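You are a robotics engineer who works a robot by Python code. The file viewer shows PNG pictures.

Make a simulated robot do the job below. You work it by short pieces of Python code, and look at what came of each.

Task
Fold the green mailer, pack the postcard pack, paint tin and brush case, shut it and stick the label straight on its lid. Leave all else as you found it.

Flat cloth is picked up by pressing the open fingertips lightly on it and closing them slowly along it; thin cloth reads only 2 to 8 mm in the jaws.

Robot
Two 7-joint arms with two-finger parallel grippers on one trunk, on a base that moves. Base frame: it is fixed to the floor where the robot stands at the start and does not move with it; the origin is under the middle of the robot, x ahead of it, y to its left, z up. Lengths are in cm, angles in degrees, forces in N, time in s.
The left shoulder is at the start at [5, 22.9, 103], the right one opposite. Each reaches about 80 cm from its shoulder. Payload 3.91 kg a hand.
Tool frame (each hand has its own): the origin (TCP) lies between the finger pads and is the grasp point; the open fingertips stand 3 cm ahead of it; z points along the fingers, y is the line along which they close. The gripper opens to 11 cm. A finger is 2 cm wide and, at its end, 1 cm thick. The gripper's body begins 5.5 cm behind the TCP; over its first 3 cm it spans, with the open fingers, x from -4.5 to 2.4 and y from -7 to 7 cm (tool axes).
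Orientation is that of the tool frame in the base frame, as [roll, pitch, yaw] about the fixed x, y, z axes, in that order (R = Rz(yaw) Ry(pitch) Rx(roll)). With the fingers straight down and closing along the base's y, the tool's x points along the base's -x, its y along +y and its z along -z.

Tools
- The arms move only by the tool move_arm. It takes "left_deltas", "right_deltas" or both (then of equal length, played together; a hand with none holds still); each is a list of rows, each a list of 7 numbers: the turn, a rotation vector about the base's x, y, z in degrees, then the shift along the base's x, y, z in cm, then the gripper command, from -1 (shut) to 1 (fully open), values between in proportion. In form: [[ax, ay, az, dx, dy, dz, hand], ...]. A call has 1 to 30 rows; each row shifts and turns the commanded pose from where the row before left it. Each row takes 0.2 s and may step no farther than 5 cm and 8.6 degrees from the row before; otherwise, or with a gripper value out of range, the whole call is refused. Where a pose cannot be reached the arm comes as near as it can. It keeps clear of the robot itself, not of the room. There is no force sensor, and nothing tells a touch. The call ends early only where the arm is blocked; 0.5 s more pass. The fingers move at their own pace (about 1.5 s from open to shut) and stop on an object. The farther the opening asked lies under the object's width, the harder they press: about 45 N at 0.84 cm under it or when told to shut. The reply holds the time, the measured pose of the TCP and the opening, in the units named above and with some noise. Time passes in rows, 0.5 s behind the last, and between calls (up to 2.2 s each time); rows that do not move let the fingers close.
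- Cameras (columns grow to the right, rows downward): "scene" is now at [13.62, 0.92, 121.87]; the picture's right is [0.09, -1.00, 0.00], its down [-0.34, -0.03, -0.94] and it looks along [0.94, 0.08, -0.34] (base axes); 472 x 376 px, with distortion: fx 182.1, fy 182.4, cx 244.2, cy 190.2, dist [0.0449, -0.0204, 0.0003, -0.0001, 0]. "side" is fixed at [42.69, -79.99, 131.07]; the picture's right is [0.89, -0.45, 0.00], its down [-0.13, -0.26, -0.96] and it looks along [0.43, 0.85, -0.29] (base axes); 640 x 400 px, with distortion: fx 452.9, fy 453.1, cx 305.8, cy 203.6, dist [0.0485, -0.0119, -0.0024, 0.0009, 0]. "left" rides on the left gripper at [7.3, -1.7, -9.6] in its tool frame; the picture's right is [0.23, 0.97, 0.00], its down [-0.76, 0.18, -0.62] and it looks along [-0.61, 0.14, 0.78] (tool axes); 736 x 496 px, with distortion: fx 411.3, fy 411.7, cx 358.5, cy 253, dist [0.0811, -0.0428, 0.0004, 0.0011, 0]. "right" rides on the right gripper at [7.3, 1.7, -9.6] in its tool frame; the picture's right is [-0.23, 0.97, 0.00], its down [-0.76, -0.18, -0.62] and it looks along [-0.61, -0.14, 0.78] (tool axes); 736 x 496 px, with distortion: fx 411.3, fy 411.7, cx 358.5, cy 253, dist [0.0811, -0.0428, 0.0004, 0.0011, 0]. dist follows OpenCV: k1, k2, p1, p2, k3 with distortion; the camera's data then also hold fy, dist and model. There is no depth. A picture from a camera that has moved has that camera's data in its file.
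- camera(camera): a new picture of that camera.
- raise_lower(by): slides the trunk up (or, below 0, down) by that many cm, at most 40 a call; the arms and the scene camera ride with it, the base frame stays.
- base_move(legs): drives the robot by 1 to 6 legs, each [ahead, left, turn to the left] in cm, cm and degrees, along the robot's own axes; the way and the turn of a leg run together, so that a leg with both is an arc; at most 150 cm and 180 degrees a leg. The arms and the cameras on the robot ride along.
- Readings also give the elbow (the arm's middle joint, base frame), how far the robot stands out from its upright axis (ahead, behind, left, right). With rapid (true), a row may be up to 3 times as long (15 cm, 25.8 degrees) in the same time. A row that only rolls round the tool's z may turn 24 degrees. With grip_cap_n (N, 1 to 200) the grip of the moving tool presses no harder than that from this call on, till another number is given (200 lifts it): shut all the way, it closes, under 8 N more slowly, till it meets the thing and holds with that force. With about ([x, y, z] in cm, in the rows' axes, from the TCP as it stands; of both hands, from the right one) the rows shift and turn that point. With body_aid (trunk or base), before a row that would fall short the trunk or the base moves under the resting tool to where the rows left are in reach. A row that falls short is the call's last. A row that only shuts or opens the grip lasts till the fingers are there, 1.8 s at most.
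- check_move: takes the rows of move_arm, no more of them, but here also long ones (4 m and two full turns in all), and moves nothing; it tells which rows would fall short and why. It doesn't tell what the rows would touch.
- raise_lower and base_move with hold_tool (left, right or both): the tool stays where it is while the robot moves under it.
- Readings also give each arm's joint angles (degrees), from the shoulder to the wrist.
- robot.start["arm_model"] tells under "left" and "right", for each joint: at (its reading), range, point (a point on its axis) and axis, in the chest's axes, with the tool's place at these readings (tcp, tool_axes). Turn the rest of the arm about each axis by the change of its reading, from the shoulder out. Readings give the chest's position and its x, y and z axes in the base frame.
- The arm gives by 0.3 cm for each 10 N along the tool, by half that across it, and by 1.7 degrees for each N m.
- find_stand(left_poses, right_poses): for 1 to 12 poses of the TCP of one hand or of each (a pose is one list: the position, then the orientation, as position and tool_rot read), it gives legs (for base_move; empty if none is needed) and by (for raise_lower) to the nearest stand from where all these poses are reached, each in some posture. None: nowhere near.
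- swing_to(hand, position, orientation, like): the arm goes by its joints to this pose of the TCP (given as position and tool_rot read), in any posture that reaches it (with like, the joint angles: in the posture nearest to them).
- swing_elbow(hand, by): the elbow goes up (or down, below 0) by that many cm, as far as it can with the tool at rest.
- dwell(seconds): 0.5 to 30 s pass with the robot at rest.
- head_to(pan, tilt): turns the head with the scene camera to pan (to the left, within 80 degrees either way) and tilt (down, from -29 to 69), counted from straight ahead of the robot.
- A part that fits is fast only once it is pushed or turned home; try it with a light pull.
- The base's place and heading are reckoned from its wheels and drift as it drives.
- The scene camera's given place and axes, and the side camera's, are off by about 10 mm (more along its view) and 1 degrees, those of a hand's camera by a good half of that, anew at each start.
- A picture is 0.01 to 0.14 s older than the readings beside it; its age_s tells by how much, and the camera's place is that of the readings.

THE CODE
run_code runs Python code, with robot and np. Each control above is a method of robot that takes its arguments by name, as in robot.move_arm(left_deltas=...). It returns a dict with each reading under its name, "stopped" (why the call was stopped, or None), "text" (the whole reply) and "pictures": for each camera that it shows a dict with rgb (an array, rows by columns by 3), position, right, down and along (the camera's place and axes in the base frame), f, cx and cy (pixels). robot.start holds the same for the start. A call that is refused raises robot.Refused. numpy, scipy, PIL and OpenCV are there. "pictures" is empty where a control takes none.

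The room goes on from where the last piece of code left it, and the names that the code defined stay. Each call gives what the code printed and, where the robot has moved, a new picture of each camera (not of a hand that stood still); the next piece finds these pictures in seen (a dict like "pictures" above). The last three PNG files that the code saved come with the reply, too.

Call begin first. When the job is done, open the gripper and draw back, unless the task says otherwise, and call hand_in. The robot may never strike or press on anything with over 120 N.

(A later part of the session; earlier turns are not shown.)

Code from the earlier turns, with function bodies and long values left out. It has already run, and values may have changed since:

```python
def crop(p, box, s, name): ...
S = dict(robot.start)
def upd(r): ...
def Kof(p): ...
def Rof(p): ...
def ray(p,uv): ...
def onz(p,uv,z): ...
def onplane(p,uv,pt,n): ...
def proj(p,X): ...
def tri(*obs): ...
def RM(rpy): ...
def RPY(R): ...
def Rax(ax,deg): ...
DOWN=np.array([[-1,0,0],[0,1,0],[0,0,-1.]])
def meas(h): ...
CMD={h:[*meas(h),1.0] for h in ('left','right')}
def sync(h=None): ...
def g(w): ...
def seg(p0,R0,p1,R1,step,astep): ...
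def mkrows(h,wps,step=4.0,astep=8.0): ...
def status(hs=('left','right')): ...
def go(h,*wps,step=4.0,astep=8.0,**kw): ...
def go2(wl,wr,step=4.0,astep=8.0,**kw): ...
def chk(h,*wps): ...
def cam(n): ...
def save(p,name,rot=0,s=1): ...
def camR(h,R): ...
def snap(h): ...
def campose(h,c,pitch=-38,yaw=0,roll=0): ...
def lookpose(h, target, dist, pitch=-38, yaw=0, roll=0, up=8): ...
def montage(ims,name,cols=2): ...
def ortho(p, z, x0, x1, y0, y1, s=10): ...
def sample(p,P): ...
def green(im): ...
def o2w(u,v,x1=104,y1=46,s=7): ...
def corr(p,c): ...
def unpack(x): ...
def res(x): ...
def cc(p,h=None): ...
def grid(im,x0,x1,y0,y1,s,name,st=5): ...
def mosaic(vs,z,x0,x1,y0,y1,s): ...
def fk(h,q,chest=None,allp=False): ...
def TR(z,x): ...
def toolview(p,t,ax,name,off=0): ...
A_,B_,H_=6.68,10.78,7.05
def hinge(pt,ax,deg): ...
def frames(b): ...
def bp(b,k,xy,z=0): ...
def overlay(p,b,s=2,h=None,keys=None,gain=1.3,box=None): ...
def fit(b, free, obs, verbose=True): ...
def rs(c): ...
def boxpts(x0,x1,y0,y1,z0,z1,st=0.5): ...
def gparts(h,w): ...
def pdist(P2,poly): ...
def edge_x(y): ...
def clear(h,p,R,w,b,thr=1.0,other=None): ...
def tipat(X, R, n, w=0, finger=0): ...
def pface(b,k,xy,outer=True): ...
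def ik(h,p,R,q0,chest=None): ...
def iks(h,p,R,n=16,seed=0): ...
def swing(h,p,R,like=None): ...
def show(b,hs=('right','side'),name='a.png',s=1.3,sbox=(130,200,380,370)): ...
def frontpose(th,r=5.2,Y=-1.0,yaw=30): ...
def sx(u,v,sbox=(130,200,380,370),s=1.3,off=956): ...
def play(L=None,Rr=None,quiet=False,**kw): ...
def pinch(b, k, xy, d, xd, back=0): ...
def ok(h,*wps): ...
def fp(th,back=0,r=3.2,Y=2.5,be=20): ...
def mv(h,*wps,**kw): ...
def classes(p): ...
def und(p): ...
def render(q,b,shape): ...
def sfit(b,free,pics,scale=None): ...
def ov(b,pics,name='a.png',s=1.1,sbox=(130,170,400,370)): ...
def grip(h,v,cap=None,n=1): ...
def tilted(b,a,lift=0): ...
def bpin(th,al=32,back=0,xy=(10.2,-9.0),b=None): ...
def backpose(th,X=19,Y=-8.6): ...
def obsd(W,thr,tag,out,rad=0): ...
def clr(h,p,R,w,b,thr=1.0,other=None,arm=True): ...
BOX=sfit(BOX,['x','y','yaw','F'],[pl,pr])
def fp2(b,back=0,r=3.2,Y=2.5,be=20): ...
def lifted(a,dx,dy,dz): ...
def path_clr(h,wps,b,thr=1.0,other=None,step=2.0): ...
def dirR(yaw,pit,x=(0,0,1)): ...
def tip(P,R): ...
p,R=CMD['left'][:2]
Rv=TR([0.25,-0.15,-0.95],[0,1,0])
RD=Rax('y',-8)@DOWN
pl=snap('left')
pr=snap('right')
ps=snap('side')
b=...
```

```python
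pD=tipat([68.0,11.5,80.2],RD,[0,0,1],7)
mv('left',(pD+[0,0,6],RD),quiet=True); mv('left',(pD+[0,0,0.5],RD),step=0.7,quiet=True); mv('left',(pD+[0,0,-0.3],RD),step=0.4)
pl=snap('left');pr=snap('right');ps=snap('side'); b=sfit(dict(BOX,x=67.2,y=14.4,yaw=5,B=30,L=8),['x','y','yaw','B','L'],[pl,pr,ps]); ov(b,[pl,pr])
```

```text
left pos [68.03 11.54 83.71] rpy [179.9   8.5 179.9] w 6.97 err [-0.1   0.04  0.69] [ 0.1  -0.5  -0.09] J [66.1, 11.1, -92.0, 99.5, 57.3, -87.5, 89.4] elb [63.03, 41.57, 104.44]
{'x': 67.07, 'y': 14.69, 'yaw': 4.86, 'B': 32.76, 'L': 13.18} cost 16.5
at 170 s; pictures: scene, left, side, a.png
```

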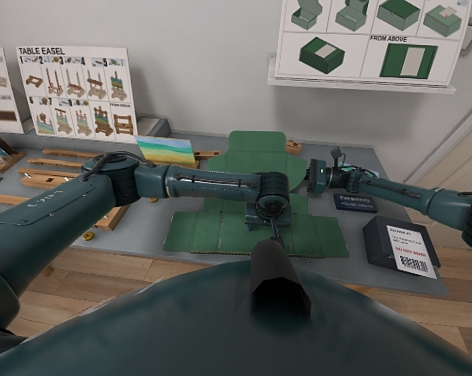

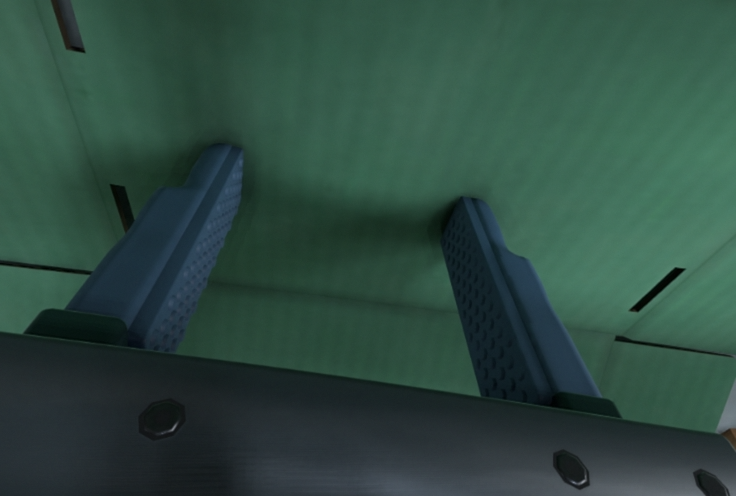

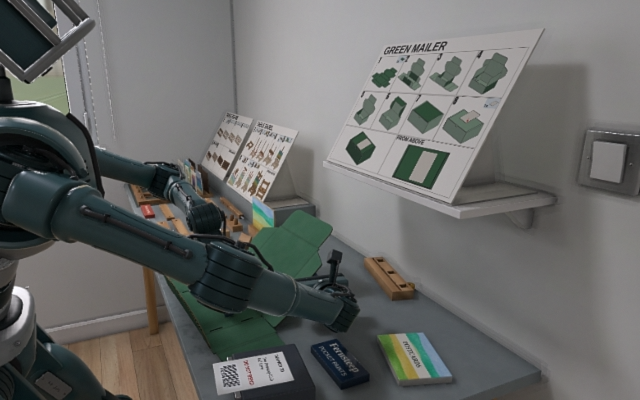

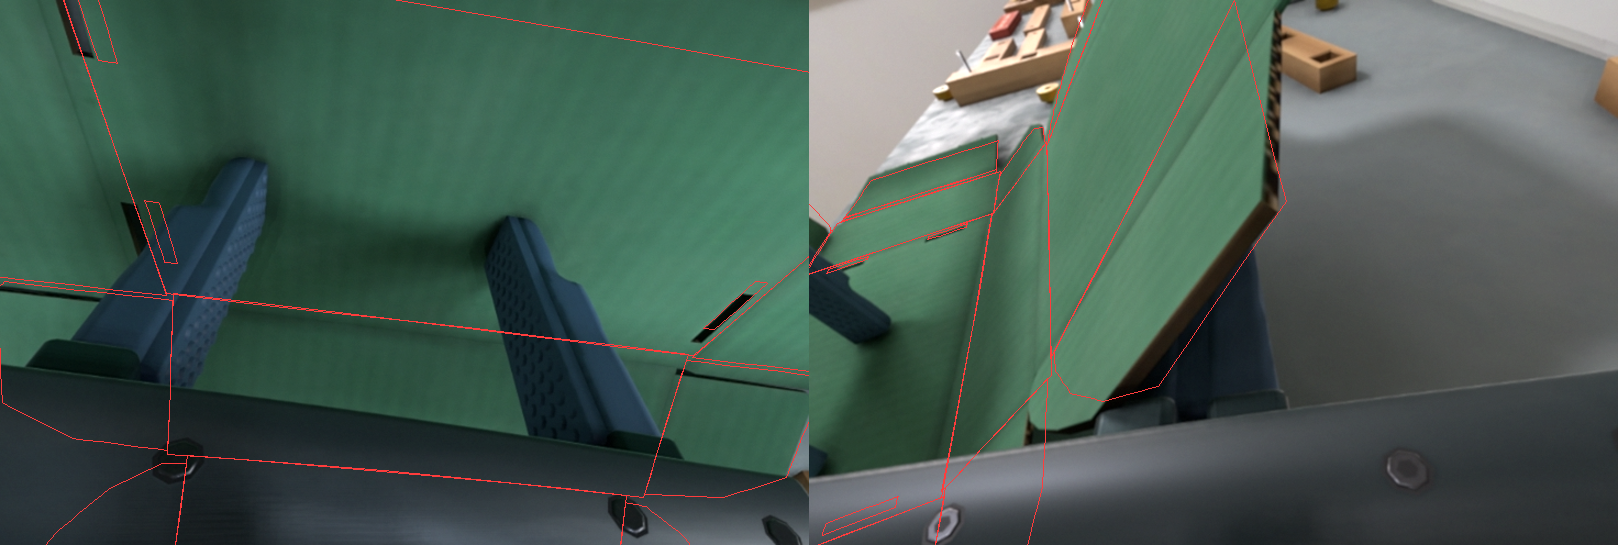

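```python
BOX=fit(dict(b,z=80.5),['x','y','z','yaw'],[(pl,'base',(-2.13,-10.22),(76,51)),(pl,'base',(2.13,-10.22),(117,186)),(pl,'base',(2.13,10.22),(680,269)),(pl,'base',(4.87,10.22),(635,311)),(pl,'base',(6.85,10.6),(616,338))])
BOX['z']=80.35
mv('left',(pD+[0,0,-0.1],RD),quiet=True)
def backpose(th,X=18.3,Y=-8.9):
    b=dict(BOX,B=th,L=10); P,n=pface(b,'L',(X,Y)); f=np.clip((th-33)/60,0,1.1); R=dirR(80+22*f,4+8*f); return tipat(P,R,n),R,b
print(CMD['right'][0])
for th in (33,45,60,75,90,96):
    p,R,b=backpose(th); print(th,p,clr('right',p,R,0,b,1.0,other=(*meas('left'),7)),{k:v for k,v in clear('left',*meas('left'),7,b,2).items() if k[0]!='f'})
```

```text
{'x': 67.14, 'y': 14.38, 'z': 80.79, 'yaw': 3.27} res [-1.    1.04  1.18 -1.24  2.81  1.18 -0.75  0.08 -2.49 -1.66]
[86.58  3.35 87.81]
33 [84.11  3.21 86.33] {'f+:L': 0.56, 'f+:wR': -0.08, 'f-:L': -0.07, 'f-:wR': -0.08, 'hands': 10.7, 'arm:disp': 0.71, 'arm:tin': 0.85} {}
45 [82.73  3.14 88.21] {'f+:L': 0.73, 'f+:wR': -0.05, 'f-:L': -0.06, 'f-:wR': -0.07, 'hands': 10.4} {}
60 [80.55  3.07 90.11] {'f+:L': 0.91, 'f+:wR': 0.25, 'f-:L': -0.07, 'f-:wR': -0.07, 'hands': 8.3} {}
75 [78.    3.1  91.74] {'f-:L': -0.0, 'f-:wR': -0.08, 'hands': 5.8} {}
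90 [75.23  3.26 93.01] {'f-:L': -0.0, 'f-:wR': 0.12, 'body:wR': 0.9, 'hands': 3.4} {'body:L': 1.47, 'body:T': 1.34}
96 [74.1   3.32 93.13] {'f+:L': 0.99, 'f-:L': 0.0, 'f-:wR': 0.18, 'body:wR': 0.95, 'hands': 2.7} {'body:L': -0.01, 'body:T': 0.12}
at 171 s; pictures: scene, side
```

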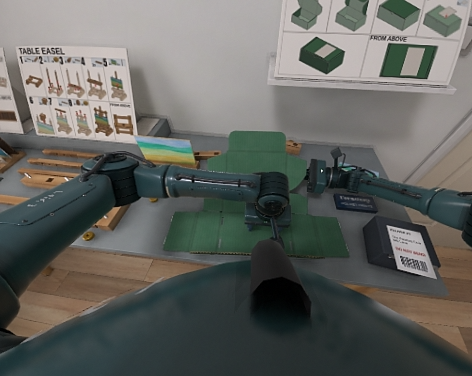

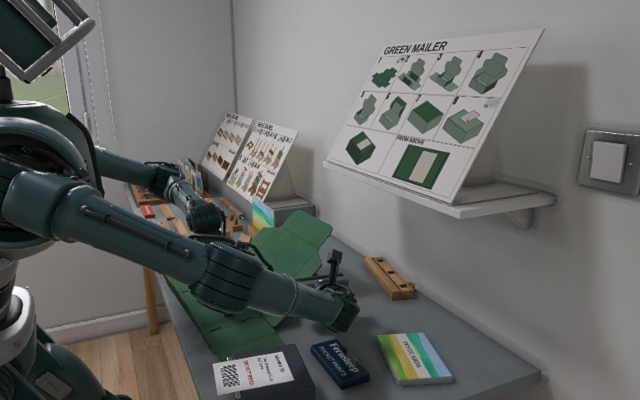

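```python
mv('right',*[backpose(t,X=x)[:2] for t,x in ((40,20.3),(48,20),(56,19.5),(64,19),(72,18.5),(80,18.3),(86,18.3),(92,18.3))],step=1.0)
pr=snap('right');ps=snap('side'); b=sfit(dict(BOX,B=90,L=12),['B','L'],[pr,ps]); ov(b,[pr,ps],'b.png')
mv('right',*[backpose(t,X=x)[:2] for t,x in ((80,18.3),(70,18.5),(60,19),(50,19.5),(42,20))],step=1.2,quiet=True)
p,R=CMD['right'][:2]
mv('right',(p+[1.5,-3,-0.3],R),(p+[1,-10,1],R),tip([80,-9,94],dirR(80,10)),step=2)
pr=snap('right');ps=snap('side'); b=sfit(dict(BOX,B=45,L=0),['B','L'],[pr,ps]); ov(b,[pr,ps])
```

```text
right pos [74.63  3.22 93.23] rpy [179.5 -78.  102.3] w 0.0 err [-0.23 -0.06  0.15] [-0.11 -0.13  0.18] J [77.7, 47.6, -108.6, 83.7, -3.9, 60.1, -116.0] elb [56.62, -30.45, 111.65]
{'B': 96.45, 'L': 5.89} cost 14.9
right pos [ 79.33 -11.77  94.5 ] rpy [179.7 -80.   80.5] w 0.0 err [-0.16  0.14 -0.02] [-0.01 -0.05  0.2 ] J [74.3, 62.8, -104.1, 76.8, 2.3, 63.2, -117.5] elb [50.23, -35.1, 112.3]
{'B': 44.34, 'L': 17.65} cost 33.8
at 180 s; pictures: scene, right, side, b.png, a.png
```

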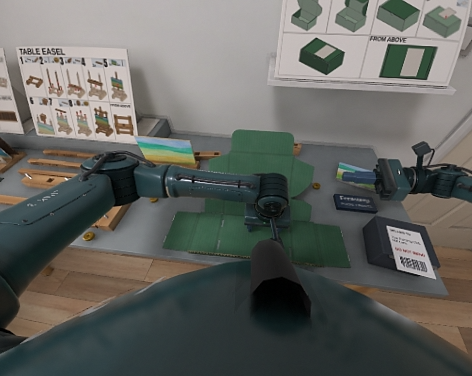

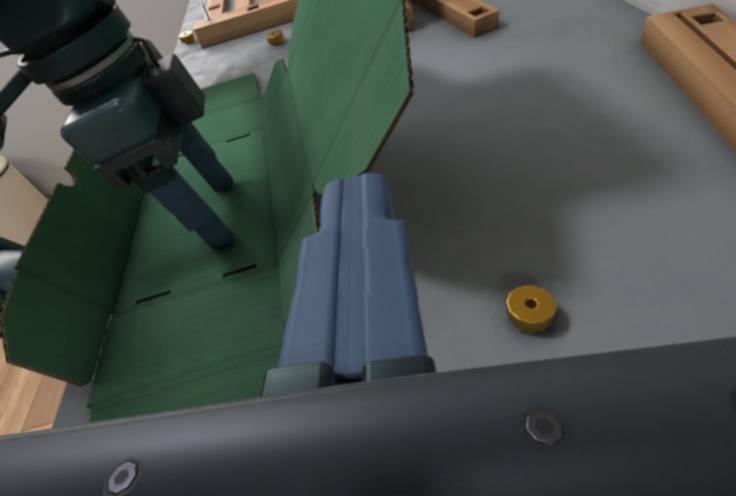

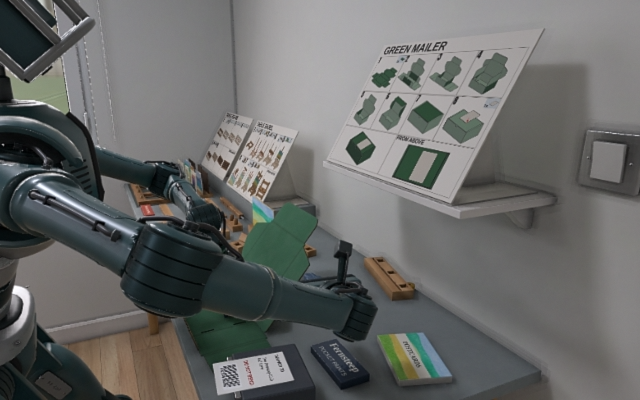

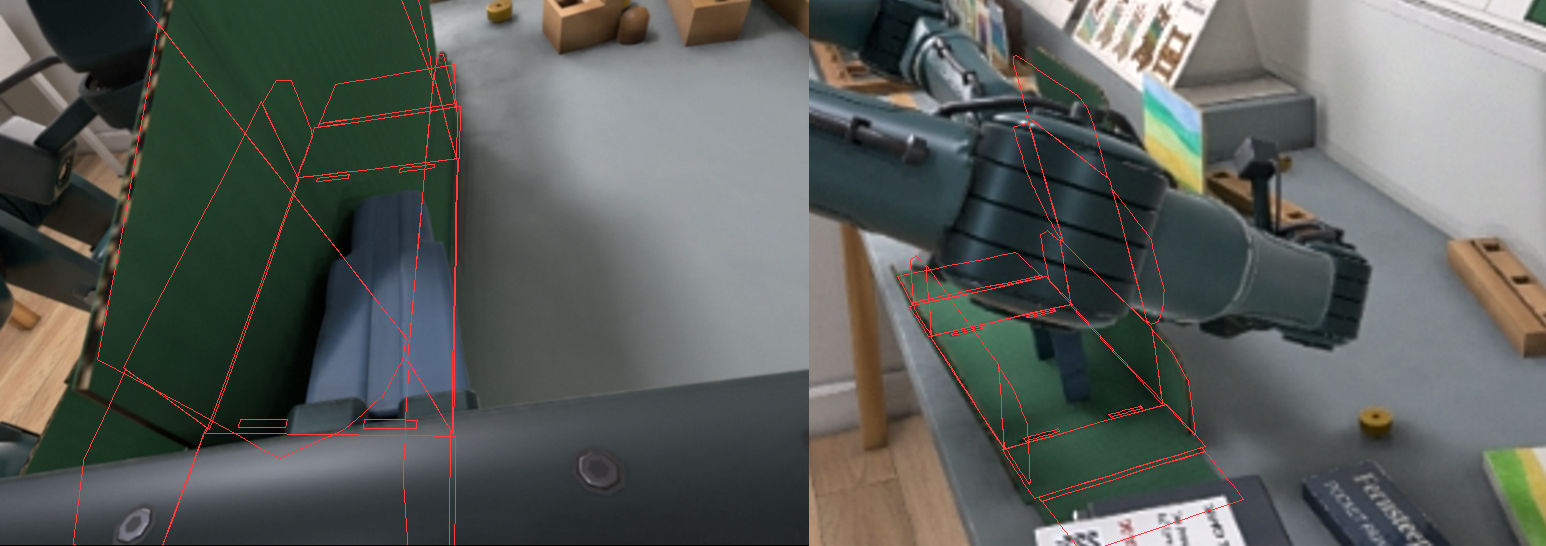

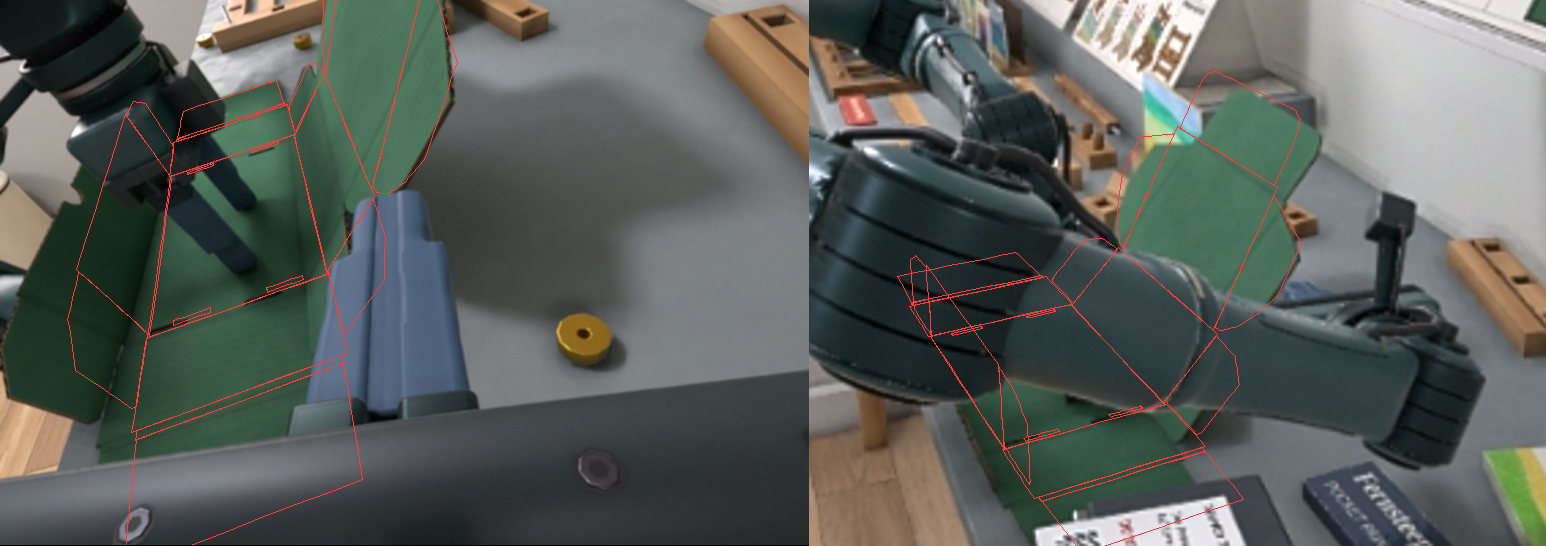

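```python
mv('left',(pD+[0,0,3],RD),(pD+[0,0,10],RD),([60,16,103],Rax('y',5)@DOWN,1),quiet=True)
mv('right',tip([76,-10,101],dirR(75,20)),quiet=True)
pl=snap('left');pr=snap('right');ps=snap('side')
BOX=sfit(dict(BOX,x=66.5,yaw=0,B=50,L=0,F=75),['x','y','yaw','B','L','F'],[pl,pr]); ov(BOX,[pl,pr])
```

```text
{'x': 66.14, 'y': 14.17, 'yaw': -0.28, 'B': 49.19, 'L': 1.04, 'F': 74.42} cost 5.3
at 183 s; pictures: scene, right, left, side, a.png
```

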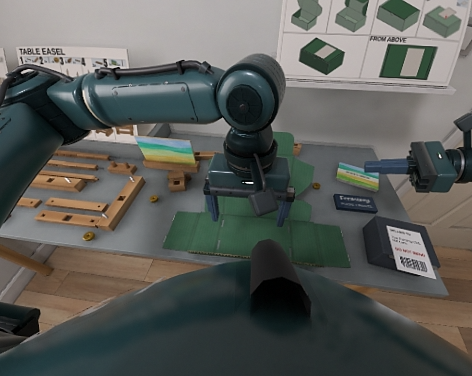

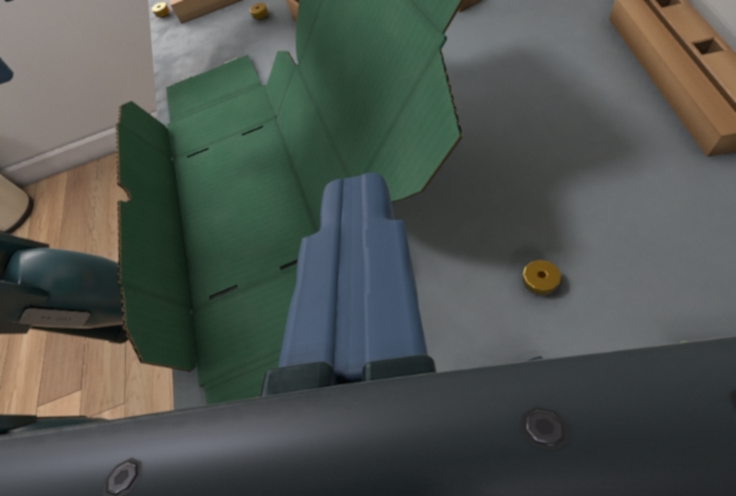

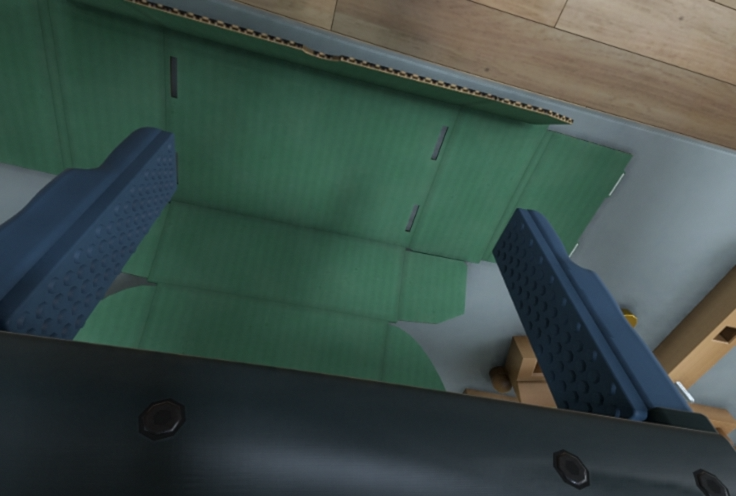

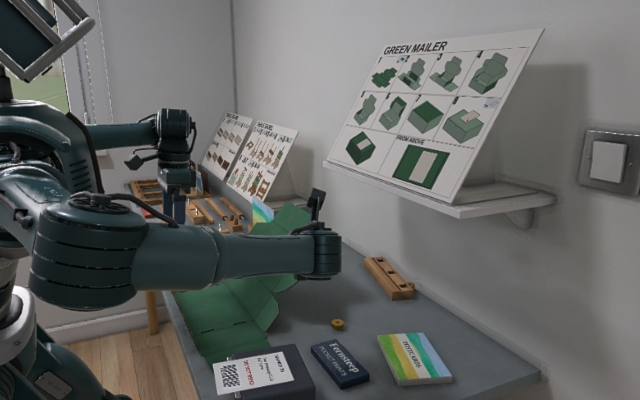

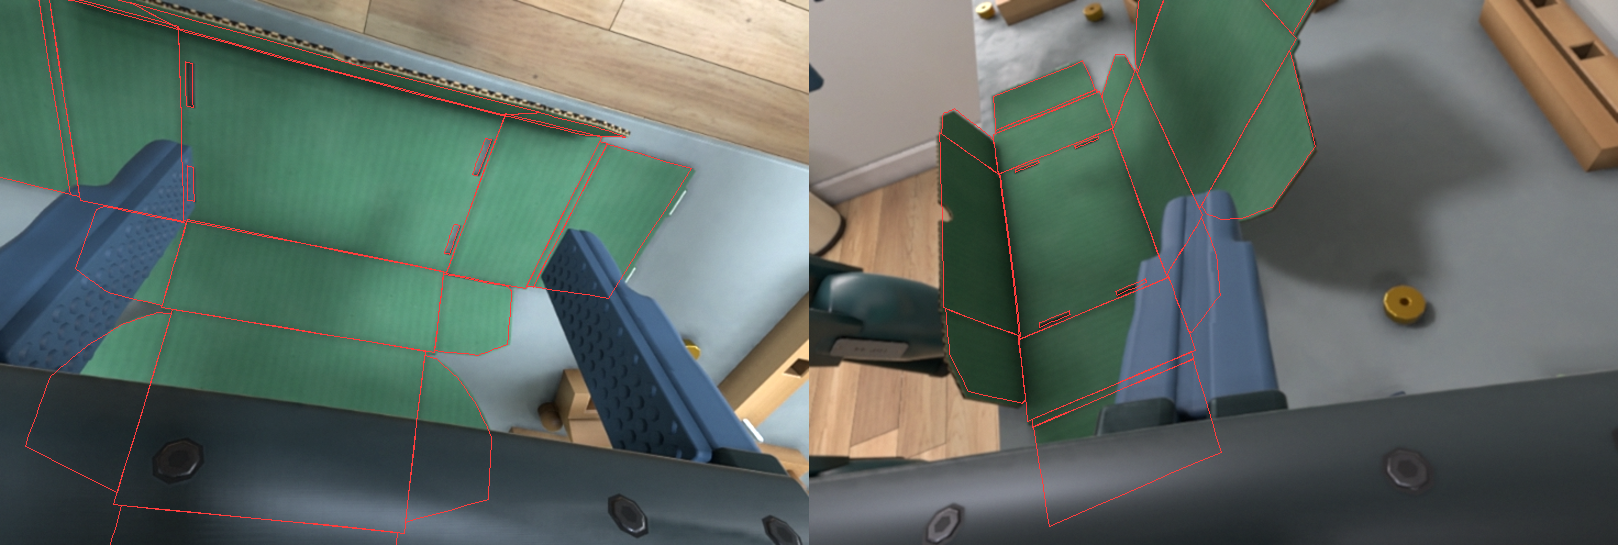

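```python
def bpin(b,back=0,al=25,xy=(11.8,-9.4)):
    a=np.radians(al); return pinch(b,'B',xy,(-np.sin(a),np.cos(a)),(1,0),back)
b0=dict(BOX)
seq=[dict(BOX,B=t,y=BOX['y']+dy,x=BOX['x']+dx,yaw=0) for t,dx,dy in ((55,0.5,1.5),(65,1.5,4),(75,2,5.5),(85,2,5.5),(95,2,5.5),(105,2,5.5),(115,2,5.5),(124,2,5.5),(132,2,5.5))]
print(clr('right',*bpin(b0,8),2.2,b0,1.5)); print(clr('right',*bpin(b0),2.2,b0,1.5))
for b in seq[2::2]: print(b['B'],{k:v for k,v in clr('right',*bpin(b),.25,b,2).items() if k.split(':')[-1] not in('B','L','eBR','wR') or k[0]!='f'})
print(ok('right',bpin(b0,9),bpin(b0),*[bpin(b) for b in seq]))
for x in iks('right',*bpin(b0,9))[:3]: print(x)
for x in iks('right',*bpin(seq[-1]))[:3]: print(x)
```

```text
{}
{'f+:B': 1.02, 'f+:L': 1.16, 'f+:eBR': 1.02, 'f+:wR': 1.15, 'f-:B': 1.02, 'f-:L': 1.16, 'f-:eBR': 1.02, 'f-:wR': 1.12, 'body:table': 1.46, 'body:wR': 1.14, 'cam:wR': 1.35}
75 {'body:eBR': 1.78, 'body:wR': 1.14, 'cam:wR': 1.35}
95 {'body:eBR': 1.78, 'body:wR': 1.14, 'cam:wR': 1.35}
115 {'body:eBR': 1.78, 'body:wR': 1.14, 'cam:wR': 1.35}
132 {'body:table': 1.28, 'body:eBR': 1.78, 'body:SR': 1.03, 'body:tR': 1.03, 'body:iR': 1.14, 'body:wR': 1.14, 'cam:wR': 1.35, 'body:disp': 1.23, 'arm:disp': 1.73}
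True
(31, array([  72.,   40., -106.,   52.,  -12.,   84.,  -76.]), array([ 59., -27., 109.]))
(28, array([ 62.,  41., -84.,  52., -28.,  87., -69.]), array([ 57., -27., 106.]))
(28, array([  77.,   38., -119.,   52.,   -2.,   84.,  -81.]), array([ 60., -26., 111.]))
(38, array([  36.,   52.,  -73.,  106.,  -46.,   17., -133.]), array([ 48., -32., 101.]))
(38, array([ 15.,  44., -45., 106., 104., -32.,  66.]), array([ 43., -29.,  95.]))
(38, array([  11.,   40.,  -38.,  106.,  -81.,   37., -112.]), array([ 41., -28.,  93.]))
at 183 s; pictures: scene, side
```

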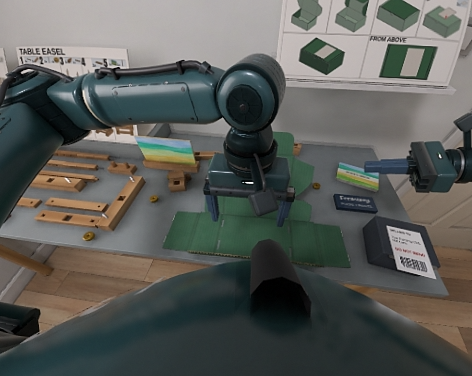

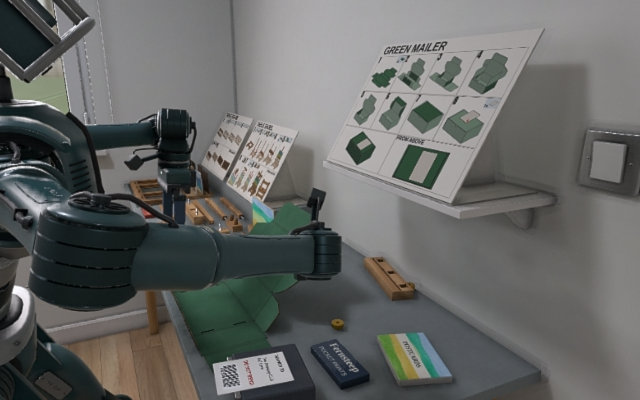

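```python
LOBS=lookpose('left',[68,18,86],40,pitch=0,yaw=90,roll=0,up=6)
Rl_=TR([0.05,-0.25,-0.97],[0.22,1,0]); print(camR('left',Rl_)[:,2])
mv('left',([60,30,108],Rax('z',-45)@DOWN),([66,44,101],Rl_))
mv('right',(*bpin(b0,9),g(2.4)))
pl=snap('left');pr=snap('right'); ov(BOX,[pl,pr])
```

```text
[ 0.04 -0.8  -0.6 ]
left pos [ 65.89  44.18 101.04] rpy [173.8  13.5  76.2] w 10.95 err [-0.11  0.18  0.04] [-0.11  0.03  0.05] J [78.4, 80.6, -71.6, 123.7, 100.8, -84.7, -60.2] elb [41.55, 67.56, 115.84]
right pos [79.2  -6.26 87.91] rpy [-115.7  -43.1   35.1] w 2.42 err [-0.19 -0.09 -0.07] [0.1  0.33 0.13] J [76.4, 39.8, -114.8, 53.2, -5.5, 83.7, -78.9] elb [59.17, -26.83, 109.96]
at 188 s; pictures: scene, right, left, side, a.png
```

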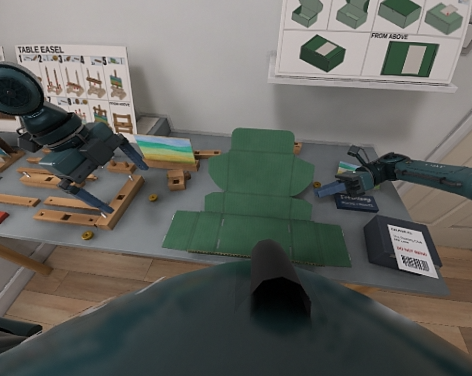

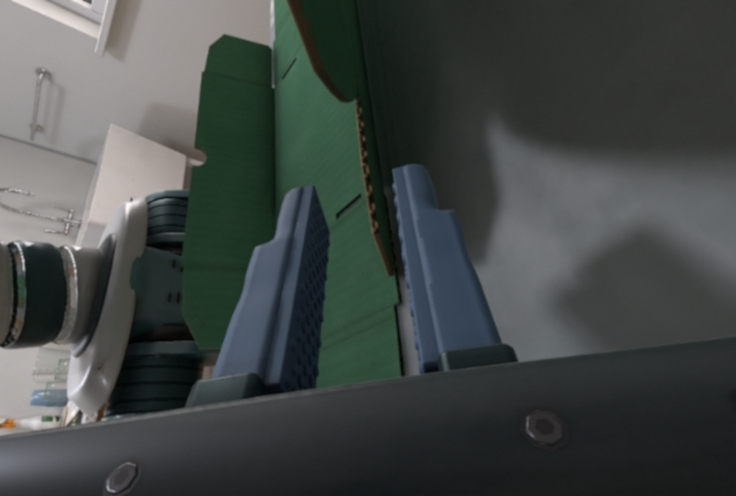

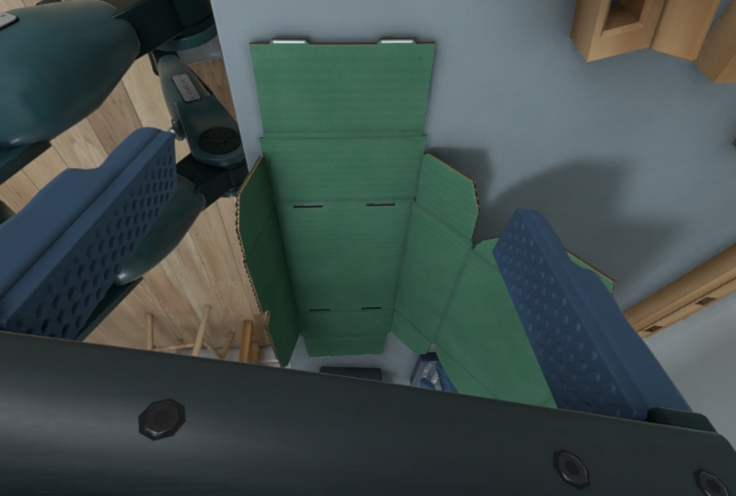

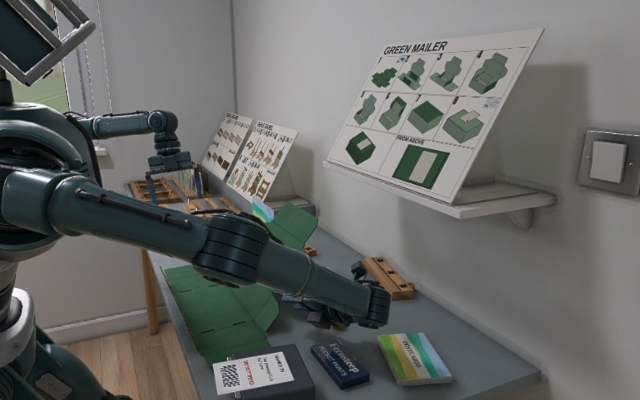

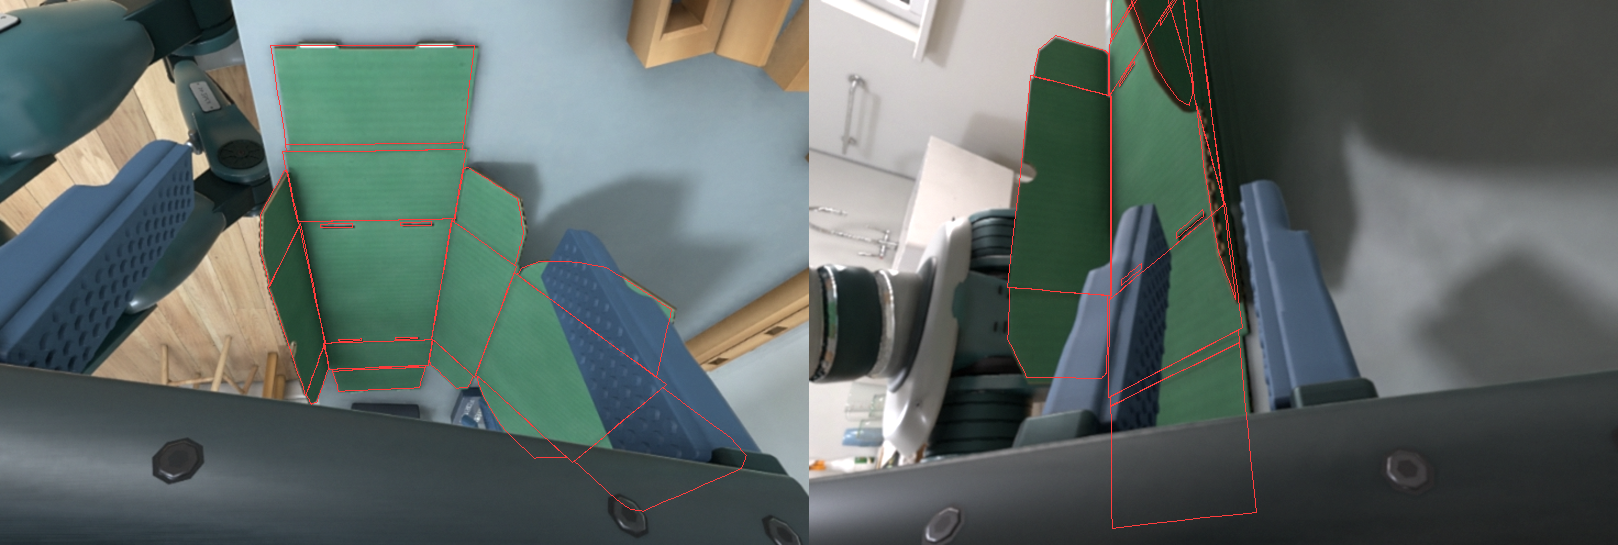

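```python
mv('right',bpin(b0),step=1.5); grip('right',-1,45,2)
mv('right',*[bpin(b) for b in seq[:5]],step=1.5,astep=5)
pl=snap('left');pr=snap('right'); b=sfit(seq[4],['x','y','yaw','B','F'],[pl]); ov(b,[pl,pr]); print(S['right_grip_width'])
```

```text
right pos [76.87  2.12 85.13] rpy [-116.   -43.3   35.1] w 2.42 err [-0.07  0.12  0.03] [ 0.04  0.04 -0.08] J [74.5, 36.5, -115.1, 64.1, -4.8, 69.0, -78.9] elb [59.97, -25.36, 108.89]
right width 0.24
right pos [74.28  7.67 86.74] rpy [168.8 -64.5 100. ] w 0.24 err [0.01 0.12 0.11] [-0.07  0.2  -0.14] J [72.6, 46.7, -106.7, 94.6, -18.7, 30.5, -108.0] elb [56.73, -29.92, 109.19]
{'x': 68.33, 'y': 19.35, 'yaw': 0.04, 'B': 94.76, 'F': 73.69} cost 2.1
0.24
at 193 s; pictures: scene, right, side, a.png
```

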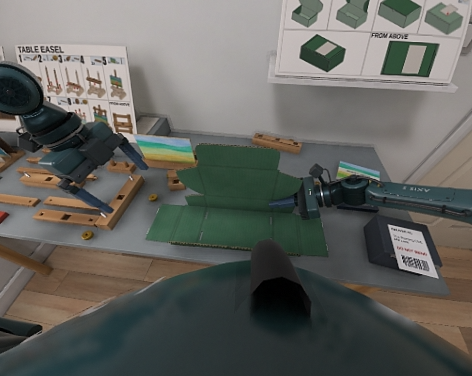

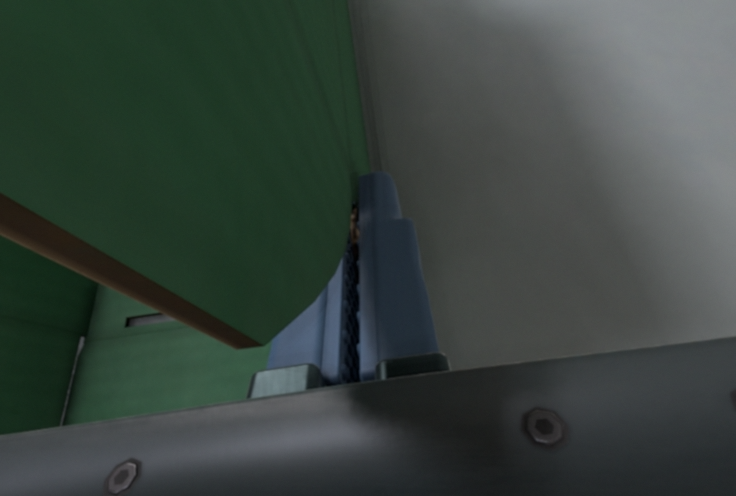

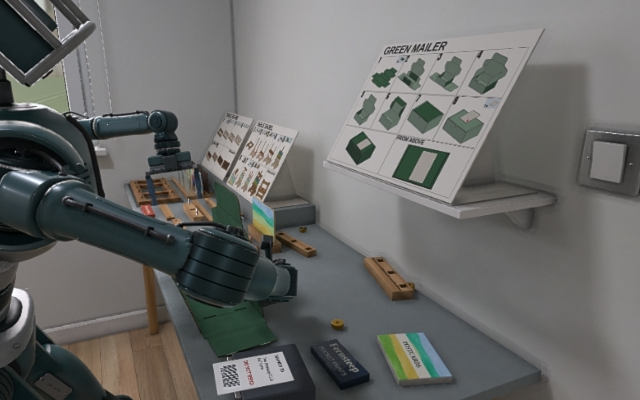

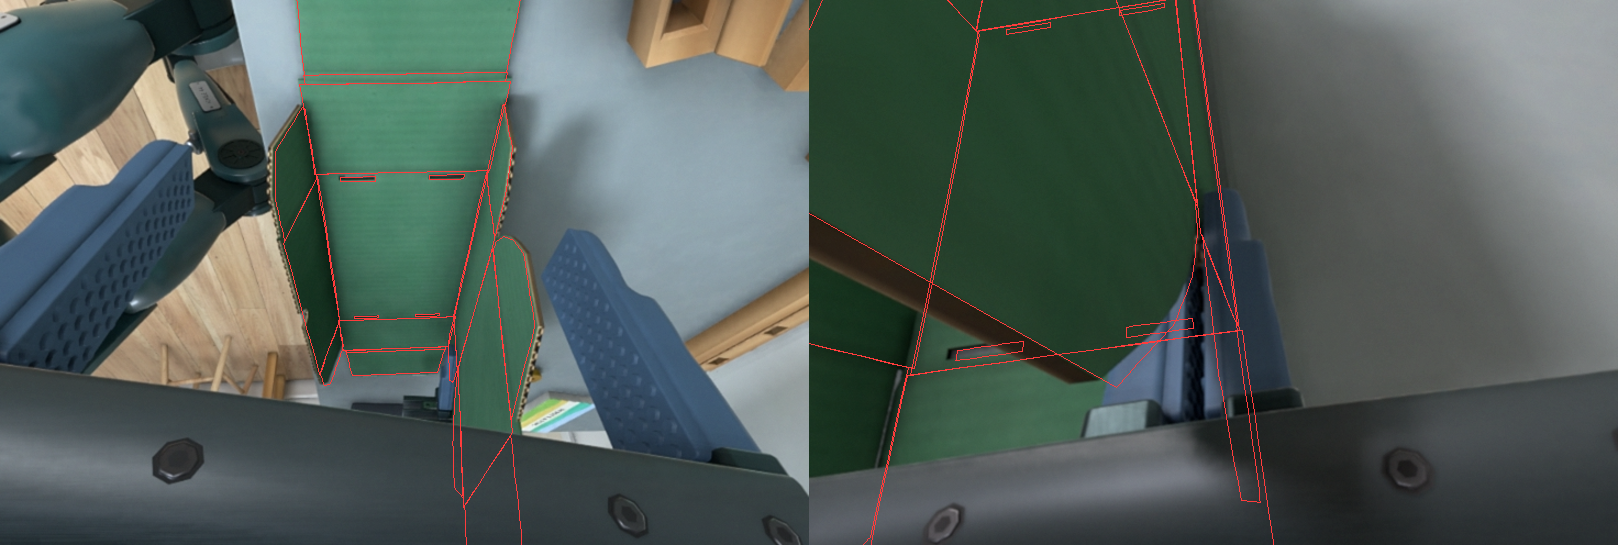

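```python
bb=seq[4]
mv('right',*[bpin(dict(bb,B=t)) for t in (102,109,116,121)],astep=5)
mv('right',*[bpin(dict(bb,B=t)) for t in (126,131)],astep=3)
pl=snap('left'); ps=snap('side'); b=sfit(dict(bb,B=131),['x','y','yaw','B','L'],[pl]); ov(b,[pl,ps],'b.png')
mv('right',*[bpin(dict(bb,B=t)) for t in (124,116,108,100,95,90)],astep=5,quiet=True); grip('right',g(3))
mv('right',bpin(dict(bb,B=90),10),step=2)
pl=snap('left');pr=snap('right'); BOX=sfit(dict(bb,B=90),['x','y','yaw','B','L','F'],[pl,pr]); ov(BOX,[pl,pr])
```

```text
right pos [71.45  7.63 85.92] rpy [125.4 -51.1 137.9] w 0.24 err [-0.08  0.08  0.17] [-0.05  0.21  0.27] J [56.7, 53.3, -93.8, 105.4, -26.9, 16.4, -132.3] elb [51.79, -31.87, 105.43]
right pos [70.54  7.57 85.22] rpy [116.2 -43.6 144.4] w 0.24 err [-0.09  0.02  0.13] [ 0.1   0.48 -0.01] J [46.0, 54.1, -84.8, 107.1, -29.2, 13.9, -144.0] elb [49.65, -32.51, 103.07]
{'x': 68.26, 'y': 19.39, 'yaw': -0.08, 'B': 129.47, 'L': 1.17} cost 3.0
right width 3.03
right pos [74.65 -1.36 91.04] rpy [179.8 -64.9  89.9] w 3.03 err [-0.17  0.15  0.16] [-0.1  -0.08 -0.28] J [80.6, 58.2, -109.9, 94.3, -17.0, 45.3, -104.5] elb [53.0, -33.77, 113.17]
{'x': 68.14, 'y': 19.23, 'yaw': -0.45, 'B': 87.55, 'L': -2.2, 'F': 74.55} cost 5.1
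at 201 s; pictures: scene, right, side, b.png, a.png
```

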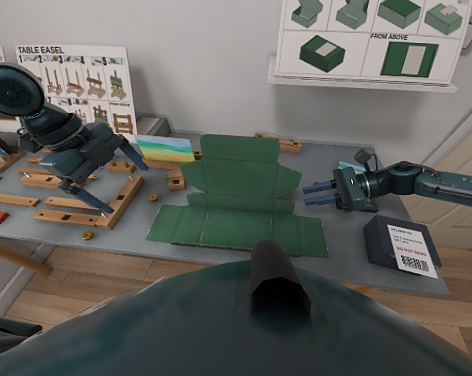

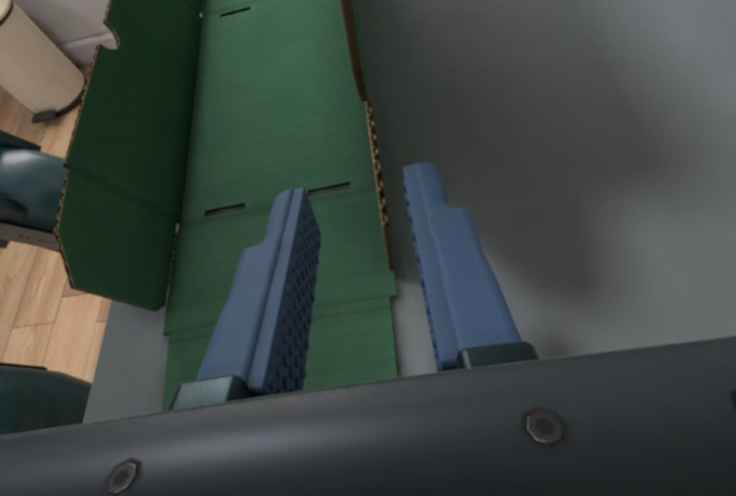

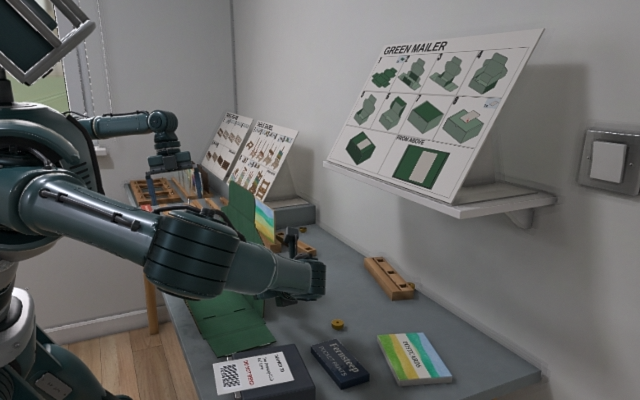

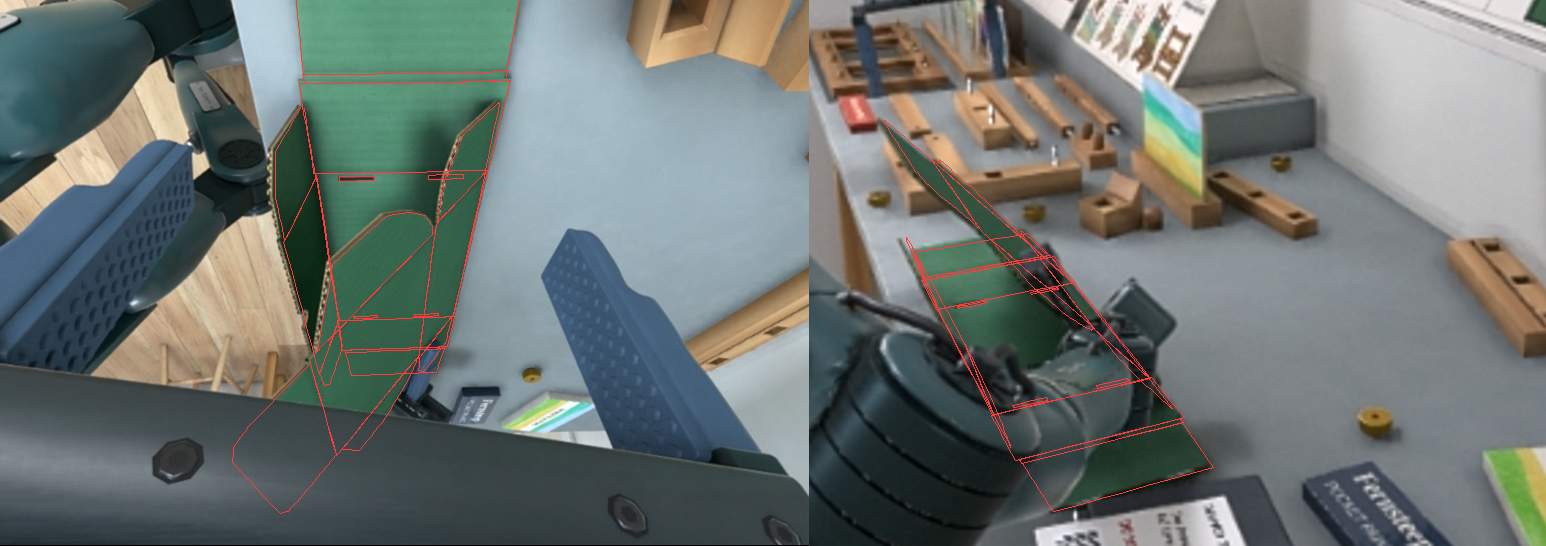

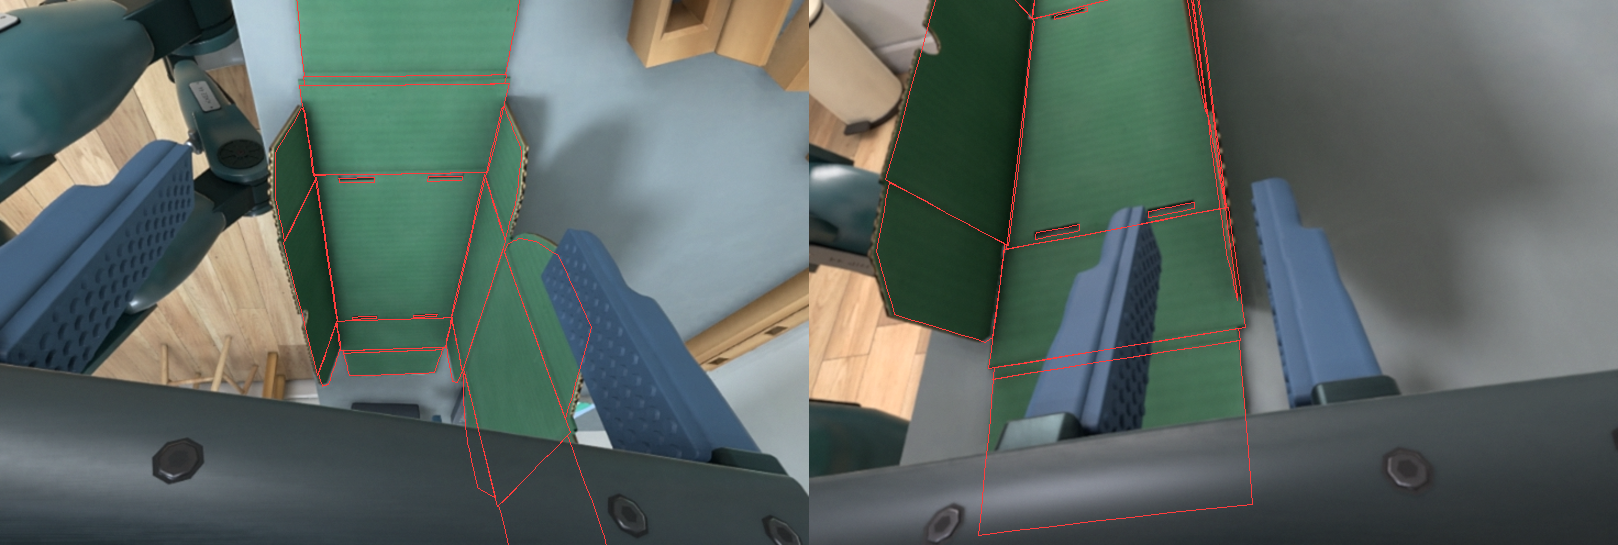

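```python
BOX.update(F=74,L=-1)
def fpin(b,s=1,back=0,al=30,r=3.6,Y=8.5,side=1):
    a=np.radians(al); return pinch(b,'F',(-A_-r,s*Y),(np.sin(a),-s*np.cos(a)),(-side,0),back)
res_=[]
for al in (25,32,40,48):
  for r in (3,4,5):
    for Y in (7.5,8.7):
        b=dict(BOX,F=132); c=clr('left',*fpin(b,1,0,al,r,Y),.25,b,3,arm=False); c={k:v for k,v in c.items() if not(k[0]=='f' and k.split(':')[1] in('F','eFL'))}
        k=min(c,key=c.get); res_.append((c[k],k,al,r,Y))
for x in sorted(res_,reverse=True)[:8]: print(x)
```

```text
(0.21, 'cam:wL', 25, 5, 8.7)
(0.2, 'body:SL', 25, 4, 8.7)
(0.01, 'cam:wL', 32, 4, 8.7)
(0.01, 'cam:wL', 32, 4, 7.5)
(-0.02, 'cam:wL', 32, 3, 8.7)
(-0.04, 'cam:wL', 48, 5, 8.7)
(-0.04, 'cam:wL', 48, 5, 7.5)
(-0.05, 'cam:wL', 48, 4, 8.7)
at 201 s; pictures: none, as the robot has not moved
```

```python
res_=[]
for side,als in ((-1,(35,42,50,58)),(1,(10,18))):
 for al in als:
  for r in (3,4,5):
    for Y in (8.0,9.0):
        b=dict(BOX,F=132); c=clr('left',*fpin(b,1,0,al,r,Y,side),.25,b,3,arm=False); c={k:v for k,v in c.items() if not(k[0]=='f' and k.split(':')[1] in('F','eFL'))}
        k=min(c,key=c.get); res_.append((c[k],k,side,al,r,Y))
for x in sorted(res_,reverse=True)[:8]: print(x)
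```

```text
(1.03, 'body:eBL', -1, 35, 4, 9.0)
(0.82, 'body:eBL', -1, 35, 4, 8.0)
(0.78, 'f+:base', -1, 42, 3, 9.0)
(0.74, 'body:eBL', -1, 35, 5, 9.0)
(0.6, 'body:eBL', -1, 35, 5, 8.0)
(0.59, 'body:eBL', -1, 42, 3, 8.0)
(0.56, 'body:eBL', -1, 42, 4, 9.0)
(0.56, 'body:SL', -1, 35, 3, 9.0)
at 201 s; pictures: none, as the robot has not moved
```

```python
def fpin(b,s=1,back=0,al=35,r=4.0,Y=8.4,side=-1):
    a=np.radians(al); return pinch(b,'F',(-A_-r,s*Y),(np.sin(a),-s*np.cos(a)),(-side,0),back)
def filt(c,*names): return {k:v for k,v in c.items() if not(k[0]=='f' and k.split(':')[-1] in names)}
for t in (74,90,110,132): print(t,filt(clr('left',*fpin(dict(BOX,F=t)),.25,dict(BOX,F=t),2),'F','eFL'))
path_clr('left',[(*fpin(BOX,1,9),g(2.4))],BOX,2)
print(ok('left',fpin(BOX,1,9),fpin(BOX),*[fpin(dict(BOX,F=t)) for t in (90,110,132)]))
mv('right',tip([70,-3,97],dirR(88,18)),quiet=True)
mv('left',(*fpin(BOX,1,9),g(2.4)))
pl=snap('left');pr=snap('right'); ov(BOX,[pl,pr])
```

```text
74 {'body:eFL': 1.36}
90 {'body:eFL': 1.36}
110 {'body:eFL': 1.36}
132 {'f+:table': 1.72, 'f+:base': 1.47, 'body:table': 1.56, 'body:eBL': 0.92, 'body:eFL': 1.36, 'body:SL': 1.31, 'body:tL': 1.75, 'arm:block': 2.94}
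left {}
True
left pos [58.59 37.39 90.68] rpy [153.5  52.2  68.3] w 3.0 err [-0.01 -0.14 -0.05] [-0.22  0.13  0.18] J [56.3, 93.5, -93.0, 128.2, 139.9, -33.1, -112.9] elb [34.84, 68.24, 116.56]
at 204 s; pictures: scene, right, left, side, a.png
```

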